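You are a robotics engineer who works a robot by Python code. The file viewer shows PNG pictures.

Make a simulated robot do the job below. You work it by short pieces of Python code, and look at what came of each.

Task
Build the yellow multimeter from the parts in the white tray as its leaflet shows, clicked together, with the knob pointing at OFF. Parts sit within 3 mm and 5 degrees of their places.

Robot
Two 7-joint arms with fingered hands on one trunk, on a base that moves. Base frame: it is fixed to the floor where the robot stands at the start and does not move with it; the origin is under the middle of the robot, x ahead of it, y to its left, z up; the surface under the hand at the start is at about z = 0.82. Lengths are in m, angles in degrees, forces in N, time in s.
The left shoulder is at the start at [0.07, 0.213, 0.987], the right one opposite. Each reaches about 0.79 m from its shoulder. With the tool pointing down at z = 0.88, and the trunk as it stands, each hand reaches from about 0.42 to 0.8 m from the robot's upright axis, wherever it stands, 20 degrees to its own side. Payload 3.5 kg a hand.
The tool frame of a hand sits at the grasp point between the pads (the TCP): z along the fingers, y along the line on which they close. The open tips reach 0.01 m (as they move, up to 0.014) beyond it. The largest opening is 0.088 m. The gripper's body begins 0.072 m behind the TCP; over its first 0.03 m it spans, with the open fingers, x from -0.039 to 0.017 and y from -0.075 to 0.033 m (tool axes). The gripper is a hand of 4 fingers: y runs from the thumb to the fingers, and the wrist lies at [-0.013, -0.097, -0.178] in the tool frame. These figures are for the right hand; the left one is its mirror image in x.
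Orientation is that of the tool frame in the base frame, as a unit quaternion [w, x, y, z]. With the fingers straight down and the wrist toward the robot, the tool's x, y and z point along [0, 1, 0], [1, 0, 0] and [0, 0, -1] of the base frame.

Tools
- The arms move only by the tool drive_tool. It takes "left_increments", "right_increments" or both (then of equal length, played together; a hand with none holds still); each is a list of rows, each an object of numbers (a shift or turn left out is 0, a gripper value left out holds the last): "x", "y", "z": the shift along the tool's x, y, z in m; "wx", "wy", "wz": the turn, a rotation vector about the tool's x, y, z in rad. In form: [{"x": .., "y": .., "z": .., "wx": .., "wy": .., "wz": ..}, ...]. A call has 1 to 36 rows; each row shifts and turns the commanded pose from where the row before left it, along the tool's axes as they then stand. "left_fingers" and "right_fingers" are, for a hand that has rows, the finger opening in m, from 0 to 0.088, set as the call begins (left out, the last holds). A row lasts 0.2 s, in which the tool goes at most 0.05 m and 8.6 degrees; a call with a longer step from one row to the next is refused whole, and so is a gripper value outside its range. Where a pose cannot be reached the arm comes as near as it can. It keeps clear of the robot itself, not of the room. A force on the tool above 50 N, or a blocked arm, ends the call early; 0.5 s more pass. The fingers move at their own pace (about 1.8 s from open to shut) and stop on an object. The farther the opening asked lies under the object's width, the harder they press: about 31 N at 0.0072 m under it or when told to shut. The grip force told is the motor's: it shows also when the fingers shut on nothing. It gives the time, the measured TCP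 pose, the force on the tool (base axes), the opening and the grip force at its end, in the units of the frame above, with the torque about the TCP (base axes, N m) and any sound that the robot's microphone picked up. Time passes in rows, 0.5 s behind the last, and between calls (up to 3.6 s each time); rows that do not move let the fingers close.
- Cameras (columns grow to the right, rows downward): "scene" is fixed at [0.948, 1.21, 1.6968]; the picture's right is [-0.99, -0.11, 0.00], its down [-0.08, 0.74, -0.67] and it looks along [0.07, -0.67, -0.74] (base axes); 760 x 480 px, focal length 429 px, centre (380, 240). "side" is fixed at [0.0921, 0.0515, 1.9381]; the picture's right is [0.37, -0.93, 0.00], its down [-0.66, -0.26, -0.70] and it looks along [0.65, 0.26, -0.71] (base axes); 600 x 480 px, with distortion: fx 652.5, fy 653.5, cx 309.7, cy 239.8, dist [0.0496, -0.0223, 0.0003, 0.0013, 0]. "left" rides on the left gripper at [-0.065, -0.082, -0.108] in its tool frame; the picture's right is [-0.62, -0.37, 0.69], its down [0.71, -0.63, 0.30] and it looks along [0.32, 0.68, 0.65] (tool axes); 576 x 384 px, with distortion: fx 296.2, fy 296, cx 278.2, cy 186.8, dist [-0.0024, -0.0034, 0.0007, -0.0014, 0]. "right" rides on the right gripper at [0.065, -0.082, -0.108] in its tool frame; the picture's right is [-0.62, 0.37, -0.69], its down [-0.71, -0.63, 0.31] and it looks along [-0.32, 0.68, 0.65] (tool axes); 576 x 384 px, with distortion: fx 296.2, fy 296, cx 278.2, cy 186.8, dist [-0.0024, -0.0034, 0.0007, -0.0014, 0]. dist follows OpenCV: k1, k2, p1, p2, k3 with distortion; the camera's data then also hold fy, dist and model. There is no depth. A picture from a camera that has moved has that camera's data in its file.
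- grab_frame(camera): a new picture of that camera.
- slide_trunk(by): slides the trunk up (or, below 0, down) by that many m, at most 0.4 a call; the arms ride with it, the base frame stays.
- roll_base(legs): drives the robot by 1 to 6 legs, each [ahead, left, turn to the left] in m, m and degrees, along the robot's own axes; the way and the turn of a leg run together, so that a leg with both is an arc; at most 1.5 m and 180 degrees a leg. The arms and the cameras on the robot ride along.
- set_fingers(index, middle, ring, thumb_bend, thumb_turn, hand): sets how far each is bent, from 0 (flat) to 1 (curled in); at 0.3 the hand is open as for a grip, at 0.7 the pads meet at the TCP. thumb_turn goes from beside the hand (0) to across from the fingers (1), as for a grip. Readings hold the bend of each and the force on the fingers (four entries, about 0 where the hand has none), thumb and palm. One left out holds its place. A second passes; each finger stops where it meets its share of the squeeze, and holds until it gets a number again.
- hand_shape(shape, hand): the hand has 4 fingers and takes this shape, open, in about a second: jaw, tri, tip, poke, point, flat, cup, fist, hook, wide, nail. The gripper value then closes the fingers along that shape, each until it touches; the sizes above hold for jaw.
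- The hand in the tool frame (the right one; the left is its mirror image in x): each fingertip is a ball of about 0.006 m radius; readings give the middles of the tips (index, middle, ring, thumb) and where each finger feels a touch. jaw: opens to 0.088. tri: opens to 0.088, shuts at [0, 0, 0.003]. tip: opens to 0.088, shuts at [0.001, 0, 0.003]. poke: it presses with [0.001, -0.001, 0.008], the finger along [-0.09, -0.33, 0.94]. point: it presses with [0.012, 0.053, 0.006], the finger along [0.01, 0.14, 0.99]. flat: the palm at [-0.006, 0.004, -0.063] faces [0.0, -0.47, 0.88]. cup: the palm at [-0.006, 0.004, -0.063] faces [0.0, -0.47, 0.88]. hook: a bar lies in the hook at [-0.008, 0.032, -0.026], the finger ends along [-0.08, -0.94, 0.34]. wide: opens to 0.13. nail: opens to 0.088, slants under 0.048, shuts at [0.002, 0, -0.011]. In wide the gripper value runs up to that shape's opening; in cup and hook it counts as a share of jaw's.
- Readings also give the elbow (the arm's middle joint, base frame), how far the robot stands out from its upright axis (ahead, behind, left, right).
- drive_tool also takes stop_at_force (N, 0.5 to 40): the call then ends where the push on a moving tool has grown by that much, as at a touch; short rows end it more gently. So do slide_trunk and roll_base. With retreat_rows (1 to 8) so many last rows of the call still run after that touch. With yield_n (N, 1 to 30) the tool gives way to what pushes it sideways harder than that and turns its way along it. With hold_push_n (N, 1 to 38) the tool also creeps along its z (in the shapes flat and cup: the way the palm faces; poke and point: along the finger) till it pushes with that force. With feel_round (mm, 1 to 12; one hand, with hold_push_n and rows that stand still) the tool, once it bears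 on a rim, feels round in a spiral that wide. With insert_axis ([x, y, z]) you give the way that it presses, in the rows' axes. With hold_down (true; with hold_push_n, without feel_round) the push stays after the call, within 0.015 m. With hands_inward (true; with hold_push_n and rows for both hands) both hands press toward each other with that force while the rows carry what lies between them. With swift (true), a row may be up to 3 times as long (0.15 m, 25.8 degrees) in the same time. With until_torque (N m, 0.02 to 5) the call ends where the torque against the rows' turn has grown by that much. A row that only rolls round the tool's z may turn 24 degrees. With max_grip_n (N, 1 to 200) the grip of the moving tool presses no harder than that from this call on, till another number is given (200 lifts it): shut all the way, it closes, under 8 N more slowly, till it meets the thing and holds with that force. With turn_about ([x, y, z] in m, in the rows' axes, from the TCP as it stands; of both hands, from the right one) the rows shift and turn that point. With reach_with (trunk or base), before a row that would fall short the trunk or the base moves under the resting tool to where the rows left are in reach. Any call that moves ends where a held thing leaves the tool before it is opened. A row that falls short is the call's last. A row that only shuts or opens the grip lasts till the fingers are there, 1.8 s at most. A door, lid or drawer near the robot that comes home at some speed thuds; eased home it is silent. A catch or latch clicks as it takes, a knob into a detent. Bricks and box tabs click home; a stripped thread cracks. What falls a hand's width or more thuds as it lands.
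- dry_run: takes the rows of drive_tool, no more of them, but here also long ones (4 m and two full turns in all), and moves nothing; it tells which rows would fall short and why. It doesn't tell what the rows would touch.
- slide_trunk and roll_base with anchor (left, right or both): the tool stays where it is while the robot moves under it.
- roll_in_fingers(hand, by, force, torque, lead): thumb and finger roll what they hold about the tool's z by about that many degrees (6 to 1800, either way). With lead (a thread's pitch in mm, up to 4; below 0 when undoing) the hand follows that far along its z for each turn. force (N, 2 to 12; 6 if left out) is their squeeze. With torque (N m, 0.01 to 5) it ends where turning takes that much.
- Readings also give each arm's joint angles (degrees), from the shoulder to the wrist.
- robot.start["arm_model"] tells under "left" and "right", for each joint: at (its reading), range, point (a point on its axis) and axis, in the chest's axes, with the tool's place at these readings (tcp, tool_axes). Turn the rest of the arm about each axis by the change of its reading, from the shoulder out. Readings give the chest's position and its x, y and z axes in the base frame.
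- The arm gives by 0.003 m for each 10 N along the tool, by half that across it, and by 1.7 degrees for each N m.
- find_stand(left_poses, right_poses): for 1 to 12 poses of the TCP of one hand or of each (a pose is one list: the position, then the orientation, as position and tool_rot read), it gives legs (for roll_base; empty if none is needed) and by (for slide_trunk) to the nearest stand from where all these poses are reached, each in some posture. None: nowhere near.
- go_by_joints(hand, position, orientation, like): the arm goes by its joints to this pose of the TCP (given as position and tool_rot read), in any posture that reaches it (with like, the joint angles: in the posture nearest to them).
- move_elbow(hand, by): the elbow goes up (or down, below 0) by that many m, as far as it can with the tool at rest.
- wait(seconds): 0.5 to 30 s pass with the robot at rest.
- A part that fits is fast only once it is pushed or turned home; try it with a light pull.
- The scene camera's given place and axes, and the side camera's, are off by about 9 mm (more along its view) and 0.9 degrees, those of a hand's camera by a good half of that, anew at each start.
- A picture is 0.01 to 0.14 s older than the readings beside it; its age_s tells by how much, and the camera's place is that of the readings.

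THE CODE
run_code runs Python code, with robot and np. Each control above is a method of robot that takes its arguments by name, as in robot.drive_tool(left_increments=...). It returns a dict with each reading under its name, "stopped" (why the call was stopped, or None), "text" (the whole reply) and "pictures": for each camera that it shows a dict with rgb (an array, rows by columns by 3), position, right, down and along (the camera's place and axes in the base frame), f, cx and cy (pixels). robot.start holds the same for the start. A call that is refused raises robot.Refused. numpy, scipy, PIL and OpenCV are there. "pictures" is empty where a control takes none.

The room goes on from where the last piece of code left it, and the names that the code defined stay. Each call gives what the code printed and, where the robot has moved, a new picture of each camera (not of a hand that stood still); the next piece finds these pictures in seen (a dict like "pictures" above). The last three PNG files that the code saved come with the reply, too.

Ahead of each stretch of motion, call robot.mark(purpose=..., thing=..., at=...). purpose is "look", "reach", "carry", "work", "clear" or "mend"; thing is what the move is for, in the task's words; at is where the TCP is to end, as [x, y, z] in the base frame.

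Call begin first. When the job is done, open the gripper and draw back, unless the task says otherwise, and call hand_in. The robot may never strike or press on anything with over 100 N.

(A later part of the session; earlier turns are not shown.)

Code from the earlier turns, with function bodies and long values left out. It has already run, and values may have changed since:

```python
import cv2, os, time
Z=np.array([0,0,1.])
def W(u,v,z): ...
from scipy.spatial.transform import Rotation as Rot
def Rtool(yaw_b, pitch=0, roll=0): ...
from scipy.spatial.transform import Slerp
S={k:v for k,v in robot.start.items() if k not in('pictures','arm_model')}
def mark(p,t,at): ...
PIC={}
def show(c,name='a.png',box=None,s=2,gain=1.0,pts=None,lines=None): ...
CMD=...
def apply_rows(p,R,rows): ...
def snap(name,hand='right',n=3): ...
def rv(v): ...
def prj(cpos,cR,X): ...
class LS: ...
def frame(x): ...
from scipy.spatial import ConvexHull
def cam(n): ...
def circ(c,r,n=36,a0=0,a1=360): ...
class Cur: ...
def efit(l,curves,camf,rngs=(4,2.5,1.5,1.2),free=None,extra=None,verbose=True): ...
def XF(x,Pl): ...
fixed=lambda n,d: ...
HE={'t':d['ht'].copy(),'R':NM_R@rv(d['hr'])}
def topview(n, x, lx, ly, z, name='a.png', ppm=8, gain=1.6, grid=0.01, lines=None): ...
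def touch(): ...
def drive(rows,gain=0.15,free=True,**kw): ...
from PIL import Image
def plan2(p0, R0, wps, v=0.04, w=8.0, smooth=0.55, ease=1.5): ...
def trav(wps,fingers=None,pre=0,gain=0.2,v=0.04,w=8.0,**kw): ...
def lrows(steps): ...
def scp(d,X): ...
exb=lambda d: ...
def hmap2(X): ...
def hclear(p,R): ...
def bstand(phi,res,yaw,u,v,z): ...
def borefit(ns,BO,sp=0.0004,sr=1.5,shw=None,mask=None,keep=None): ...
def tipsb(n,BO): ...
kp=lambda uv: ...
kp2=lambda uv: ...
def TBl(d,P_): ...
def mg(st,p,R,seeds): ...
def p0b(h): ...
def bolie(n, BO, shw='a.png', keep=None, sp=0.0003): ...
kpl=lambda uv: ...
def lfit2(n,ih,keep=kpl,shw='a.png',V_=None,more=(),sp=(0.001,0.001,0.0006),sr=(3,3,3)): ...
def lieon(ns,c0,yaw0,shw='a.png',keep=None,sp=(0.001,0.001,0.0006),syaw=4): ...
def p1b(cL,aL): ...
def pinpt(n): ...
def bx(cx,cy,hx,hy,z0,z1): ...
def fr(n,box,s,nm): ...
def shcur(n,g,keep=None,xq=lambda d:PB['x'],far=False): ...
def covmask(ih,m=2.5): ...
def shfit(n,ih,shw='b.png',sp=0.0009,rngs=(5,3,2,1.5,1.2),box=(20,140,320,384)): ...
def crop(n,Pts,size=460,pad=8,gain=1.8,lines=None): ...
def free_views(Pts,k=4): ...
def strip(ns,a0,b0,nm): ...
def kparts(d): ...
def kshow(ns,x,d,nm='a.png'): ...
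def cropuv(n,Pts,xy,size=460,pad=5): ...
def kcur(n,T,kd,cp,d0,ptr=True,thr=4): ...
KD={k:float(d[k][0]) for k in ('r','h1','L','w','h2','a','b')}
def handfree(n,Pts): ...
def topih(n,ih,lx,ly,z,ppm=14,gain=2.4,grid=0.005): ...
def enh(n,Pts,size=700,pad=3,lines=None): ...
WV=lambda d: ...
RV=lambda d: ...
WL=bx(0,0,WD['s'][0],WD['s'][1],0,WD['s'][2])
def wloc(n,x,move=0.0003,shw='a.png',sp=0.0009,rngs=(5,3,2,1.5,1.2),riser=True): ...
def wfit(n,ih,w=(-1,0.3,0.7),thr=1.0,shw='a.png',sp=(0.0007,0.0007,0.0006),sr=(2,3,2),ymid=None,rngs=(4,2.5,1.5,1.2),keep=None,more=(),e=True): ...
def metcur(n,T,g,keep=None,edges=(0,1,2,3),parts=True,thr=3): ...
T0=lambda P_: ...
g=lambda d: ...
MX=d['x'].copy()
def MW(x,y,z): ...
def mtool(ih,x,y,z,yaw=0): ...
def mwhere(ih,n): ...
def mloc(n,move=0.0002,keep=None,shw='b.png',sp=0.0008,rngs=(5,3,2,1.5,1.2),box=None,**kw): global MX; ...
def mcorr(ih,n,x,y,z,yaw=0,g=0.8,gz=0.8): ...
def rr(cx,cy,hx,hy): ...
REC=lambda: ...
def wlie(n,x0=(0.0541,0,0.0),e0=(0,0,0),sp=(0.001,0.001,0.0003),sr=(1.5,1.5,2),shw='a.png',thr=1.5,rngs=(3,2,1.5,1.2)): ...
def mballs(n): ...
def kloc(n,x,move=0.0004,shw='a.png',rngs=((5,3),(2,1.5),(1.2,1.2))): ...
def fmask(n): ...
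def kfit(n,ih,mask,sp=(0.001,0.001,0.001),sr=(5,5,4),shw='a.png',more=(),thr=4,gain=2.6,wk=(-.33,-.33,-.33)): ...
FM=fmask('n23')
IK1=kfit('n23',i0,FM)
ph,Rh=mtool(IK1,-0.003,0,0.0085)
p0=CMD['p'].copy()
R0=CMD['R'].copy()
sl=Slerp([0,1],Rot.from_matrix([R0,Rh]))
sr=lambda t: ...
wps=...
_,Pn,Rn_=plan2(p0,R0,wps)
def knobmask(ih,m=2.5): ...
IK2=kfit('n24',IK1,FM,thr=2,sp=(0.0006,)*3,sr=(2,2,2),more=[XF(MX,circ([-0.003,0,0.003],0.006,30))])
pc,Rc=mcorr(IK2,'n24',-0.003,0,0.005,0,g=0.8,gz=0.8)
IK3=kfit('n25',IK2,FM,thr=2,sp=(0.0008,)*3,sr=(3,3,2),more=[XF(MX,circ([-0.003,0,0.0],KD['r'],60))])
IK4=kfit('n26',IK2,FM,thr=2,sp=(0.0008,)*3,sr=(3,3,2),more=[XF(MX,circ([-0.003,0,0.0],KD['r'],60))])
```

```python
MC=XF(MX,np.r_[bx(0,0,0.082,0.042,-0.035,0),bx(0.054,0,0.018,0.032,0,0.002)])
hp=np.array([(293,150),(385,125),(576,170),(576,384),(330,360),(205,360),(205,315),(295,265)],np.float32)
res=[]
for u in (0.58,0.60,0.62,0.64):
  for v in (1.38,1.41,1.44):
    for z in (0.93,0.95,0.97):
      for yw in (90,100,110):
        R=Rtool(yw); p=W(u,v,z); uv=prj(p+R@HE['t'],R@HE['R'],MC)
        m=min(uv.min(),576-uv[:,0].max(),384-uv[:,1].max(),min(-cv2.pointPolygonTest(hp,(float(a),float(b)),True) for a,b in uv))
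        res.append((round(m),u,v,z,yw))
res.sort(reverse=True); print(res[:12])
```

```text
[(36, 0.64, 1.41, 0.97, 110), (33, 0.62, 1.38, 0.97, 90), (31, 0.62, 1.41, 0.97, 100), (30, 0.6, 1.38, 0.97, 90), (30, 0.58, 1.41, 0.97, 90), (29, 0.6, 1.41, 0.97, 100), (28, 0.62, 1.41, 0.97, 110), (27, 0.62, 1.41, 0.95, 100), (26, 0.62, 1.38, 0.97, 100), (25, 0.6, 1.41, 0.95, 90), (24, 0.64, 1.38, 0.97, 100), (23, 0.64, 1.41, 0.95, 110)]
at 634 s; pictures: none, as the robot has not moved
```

```python
pE=W(0.60,1.40,0.965); RE_=Rtool(96)
mark('clear','knob',pE)
p0=CMD['p'].copy(); R0=CMD['R'].copy()
rows=lrows([(0,0,-0.8),(0,0,0.5)]); pa,Ra=apply_rows(p0,R0,rows)
rows+=plan2(pa,Ra,[(pa+Z*0.04,R0,0.016),(pE,RE_,0.03)],w=6,ease=1.2)[0]
t=robot.dry_run(right_increments=rows)['text']; assert 'every row' in t,t
r=drive(rows,right_fingers=0.075,gain=0.3)
snap('e1',n=8); mloc('e1',move=0.0005,shw=None)
uv=prj(*cam('e1'),MC); show(PIC['e1'],'a.png',(uv[:,0].min()-12,uv[:,1].min()-12,uv[:,0].max()+12,uv[:,1].max()+12),6,1.9)
a=topview('e1',MX,(-0.088,0.088),(-0.048,0.048),0.0,None,ppm=7,gain=2.2); b=topview('e1',MX,(-0.088,0.088),(-0.048,0.048),KD['h2'],None,ppm=7,gain=2.2,lines=[np.array([[-0.03,0],[0.03,0]])])
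Image.fromarray(np.hstack([a,b])).save('b.png')
```

```text
t 638.4 stop None | right B [0.6002 1.399  0.9666] yaw 95.9 F [-0.8, 0.2, -0.2] w 0.0725 gf 0.1
    right joints allow a turn about the tool's z of: [160.0, -130.0]
   cmd [0.6   1.4   0.965] meas-cmd mm [ 0.2 -1.   1.6] deg [ 0.25 -0.04 -0.06] chest z 1.2535
  fit e1 n 247 med|e| 0.13 rms 0.21
   meter moved [ 0.07 -0.27 -0.   -0.02] cam [-0.17  0.72  0.38] sd [0.46 0.44 0.19] [60, 14, 51, 22, 32, 32, 0, 22, 14]
at 638 s; pictures: scene, right, side, a.png, b.png
```

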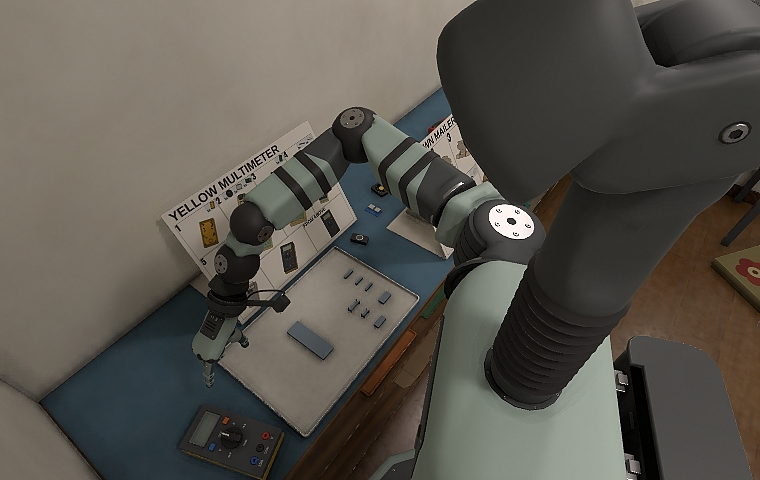

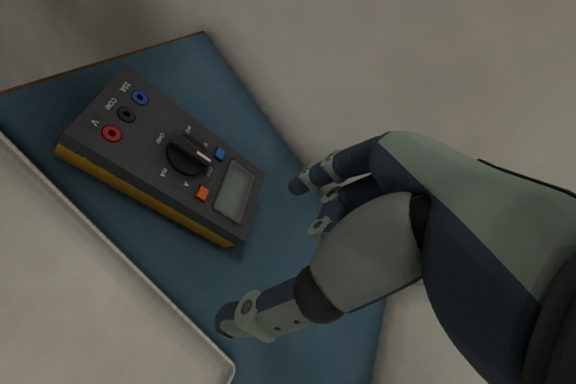

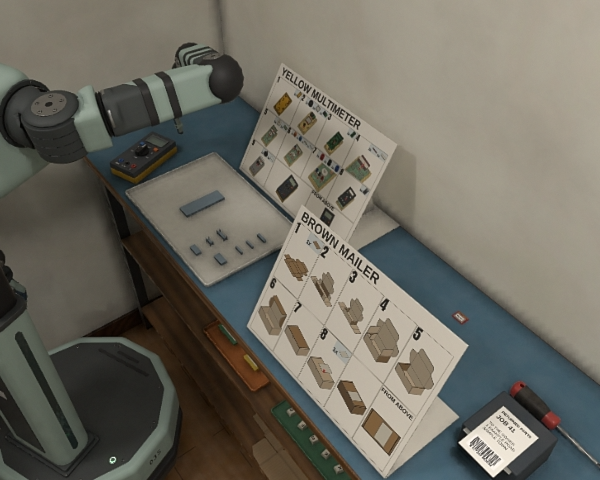

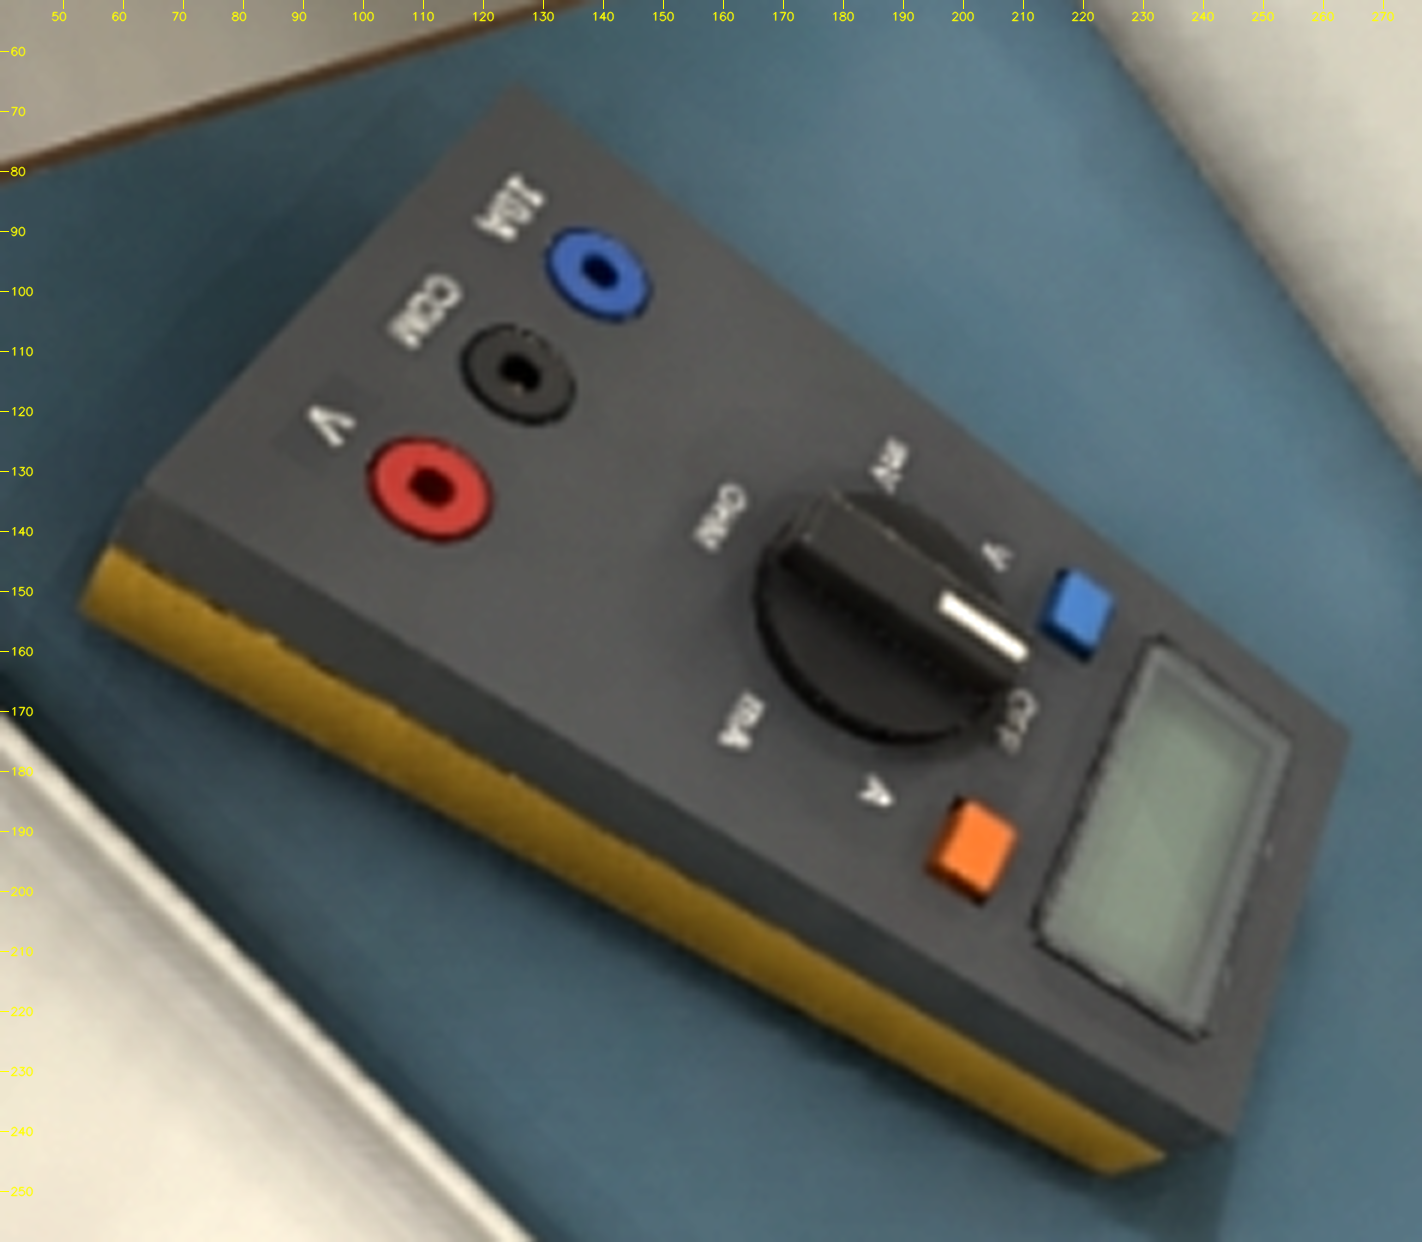

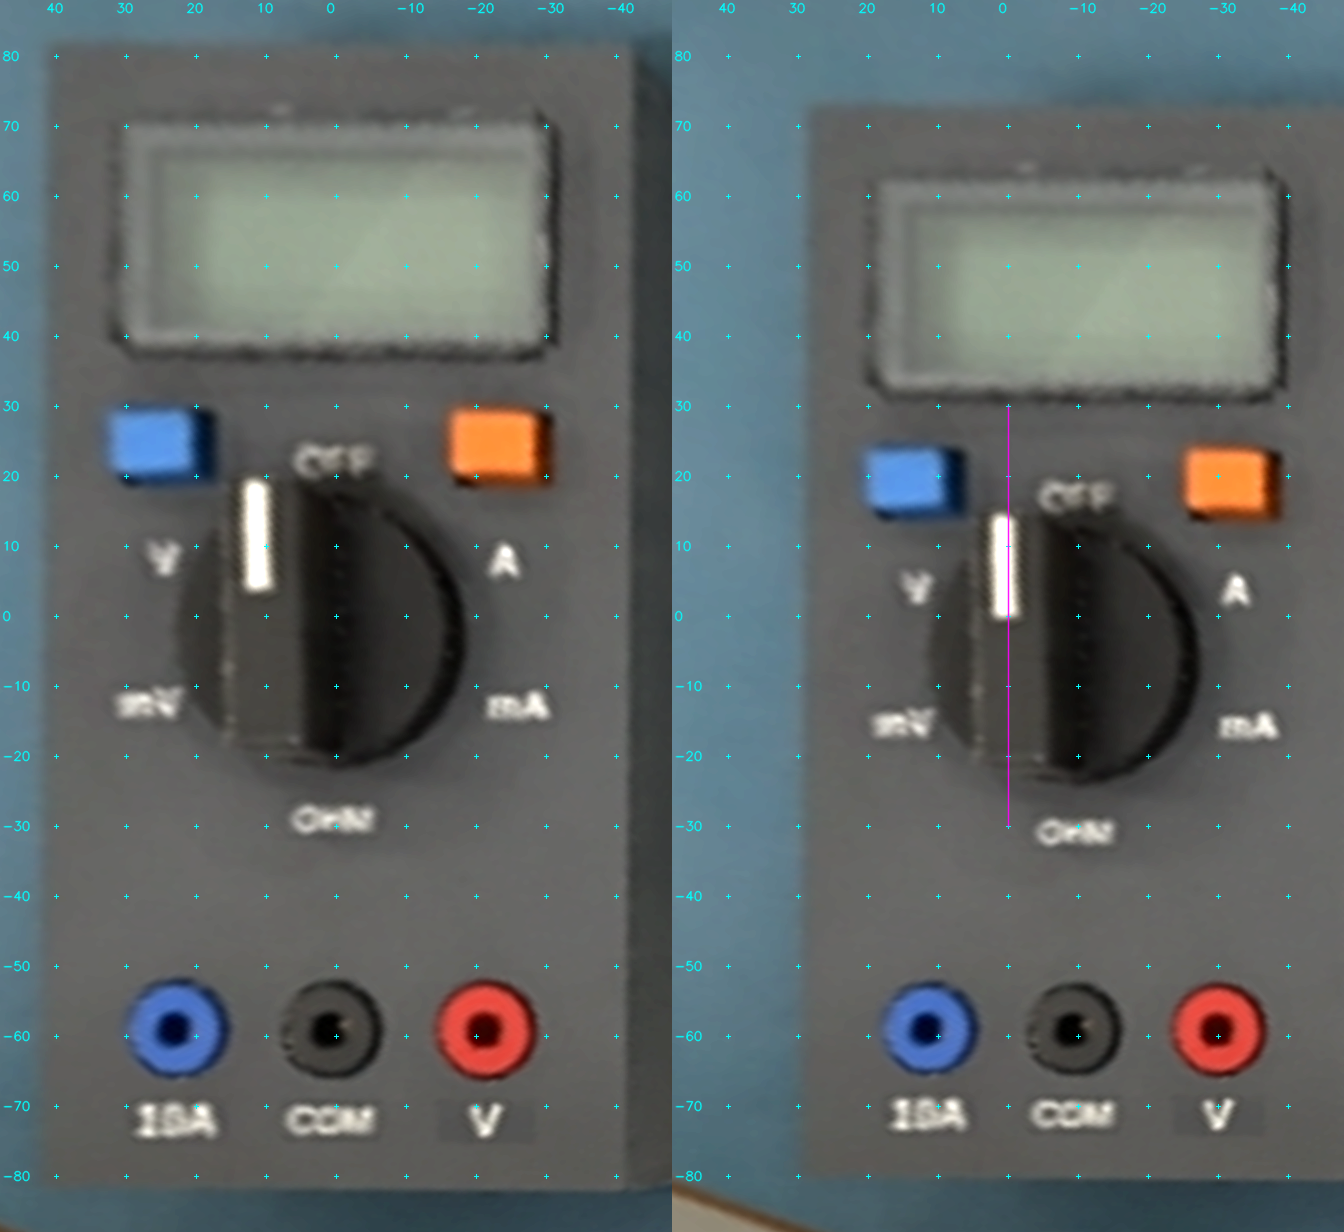

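```python
l=LS(); l.add('c',[0.054,0,0.0005],0.002); l.add('r',[0,0,0],0.05); T=lambda d,P_:XF(MX,np.asarray(P_)@rv(d['r']).T+d['c'])
MXs=MX.copy()
for n in ('w12','n24'): mloc(n,move=0.00002,shw=None,keep=knobmask(IK2) if n=='n24' else None); MX=MXs.copy()
top=WL[4:]
cs=[Cur(n,lambda d:T(d,WL),(0.33,0.33,0.33),hull=True,thr=1.5,step=2) for n in ('e1','w12','n24')]; d=efit(l,cs,fixed,rngs=(2,1.5,1.2))
print('window',(d['c']*1e3).round(2),np.degrees(d['r']).round(2))
show(PIC['w2'],'a.png',(325,0,500,150),8,1.7)
sc=robot.grab_frame(camera='scene')['pictures']['scene']; show(sc,'b.png',(165,235,430,480),5,1.5)
```

```text
fit w12 n 185 med|e| 0.24 rms 0.44
   meter moved [ 0.   -0.   -0.   -0.01] cam [-0.34  0.53  0.97] sd [0.04 0.04 0.06] [7, 23, 34, 0, 0, 0, 77, 13, 31]
  fit n24 n 201 med|e| 0.18 rms 0.30
   meter moved [-0.  0. -0. -0.] cam [ 0.85 -0.2   0.41] sd [0.03 0.05 0.05] [51, 12, 35, 20, 32, 32, 0, 19, 0]
  fit e1 n 68 med|e| 0.65 rms 0.67
  fit n24 n 48 med|e| 0.23 rms 0.31
  fit w12 n 107 med|e| 0.15 rms 0.18
window [55.24  0.37 -1.28] [ 0.7  -1.33  0.49]
at 638 s; pictures: a.png, b.png
```

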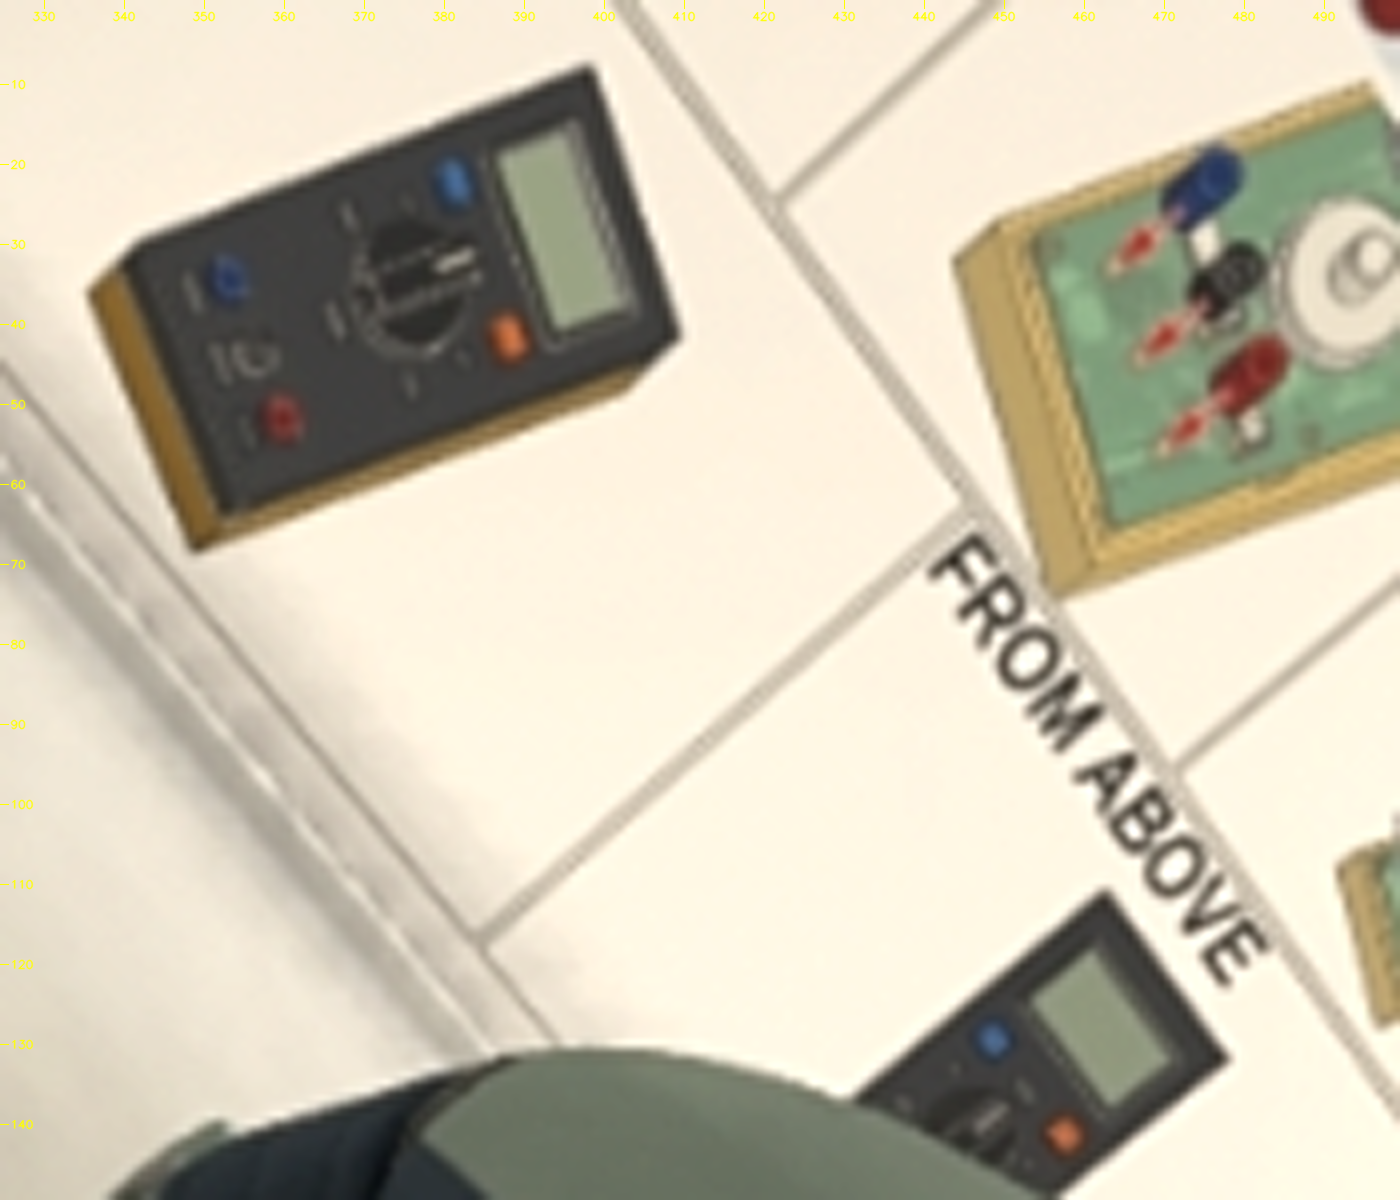

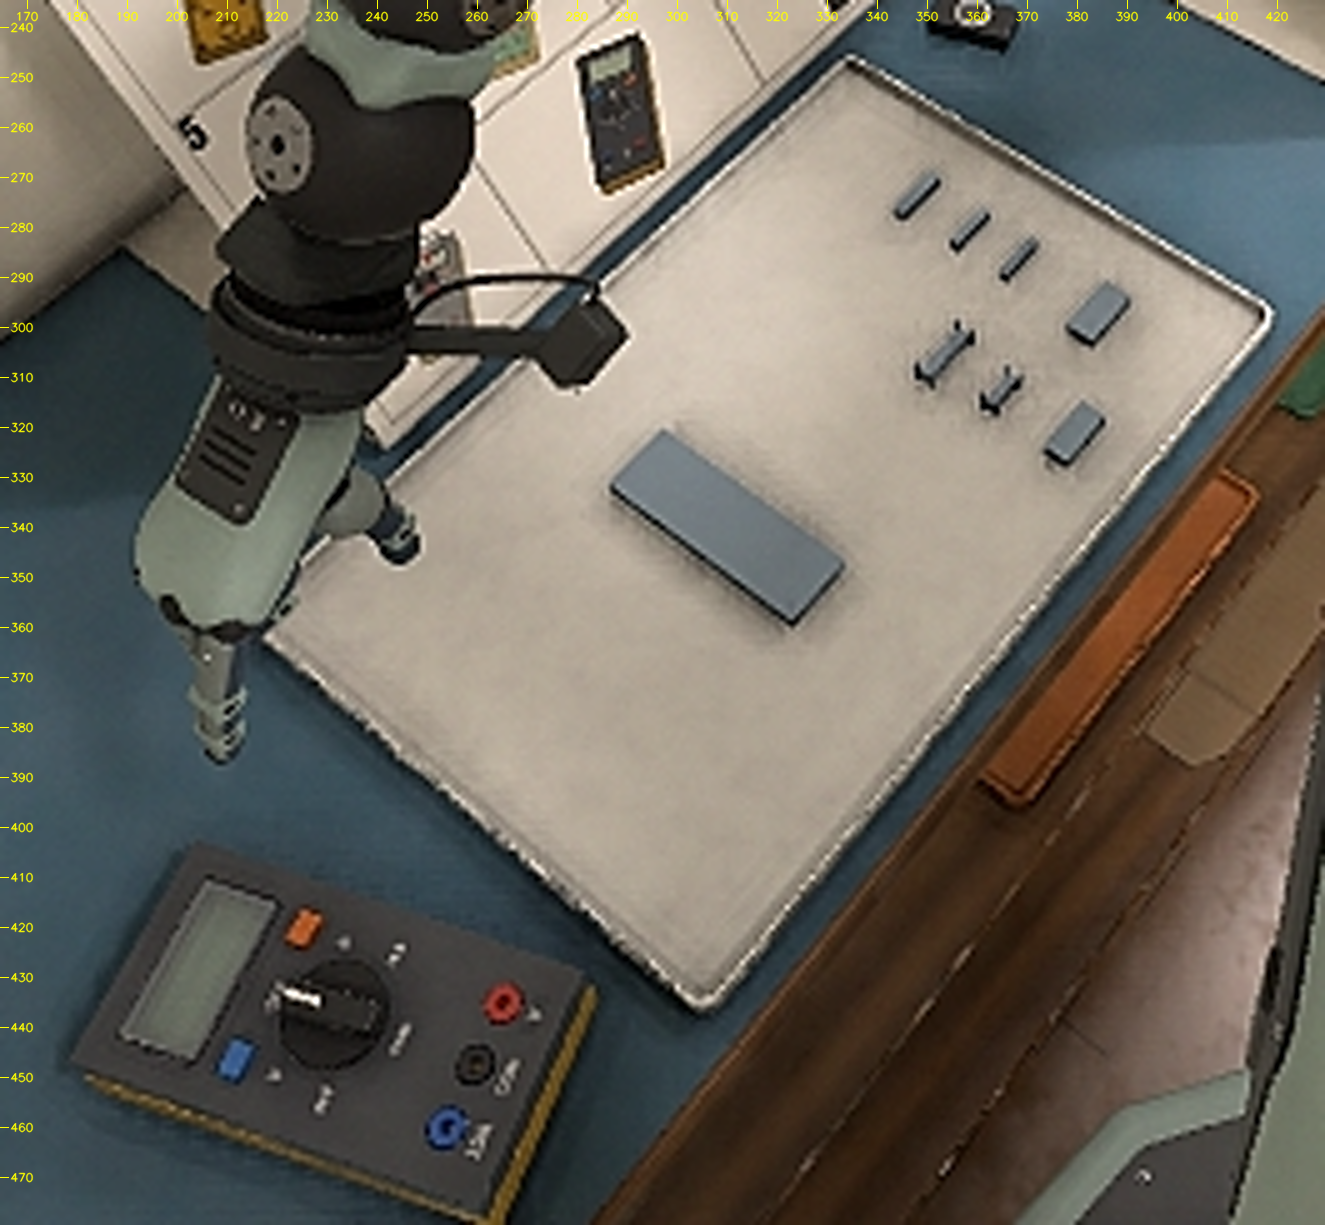

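Request:
hand_in()

```text
Handed in.
```

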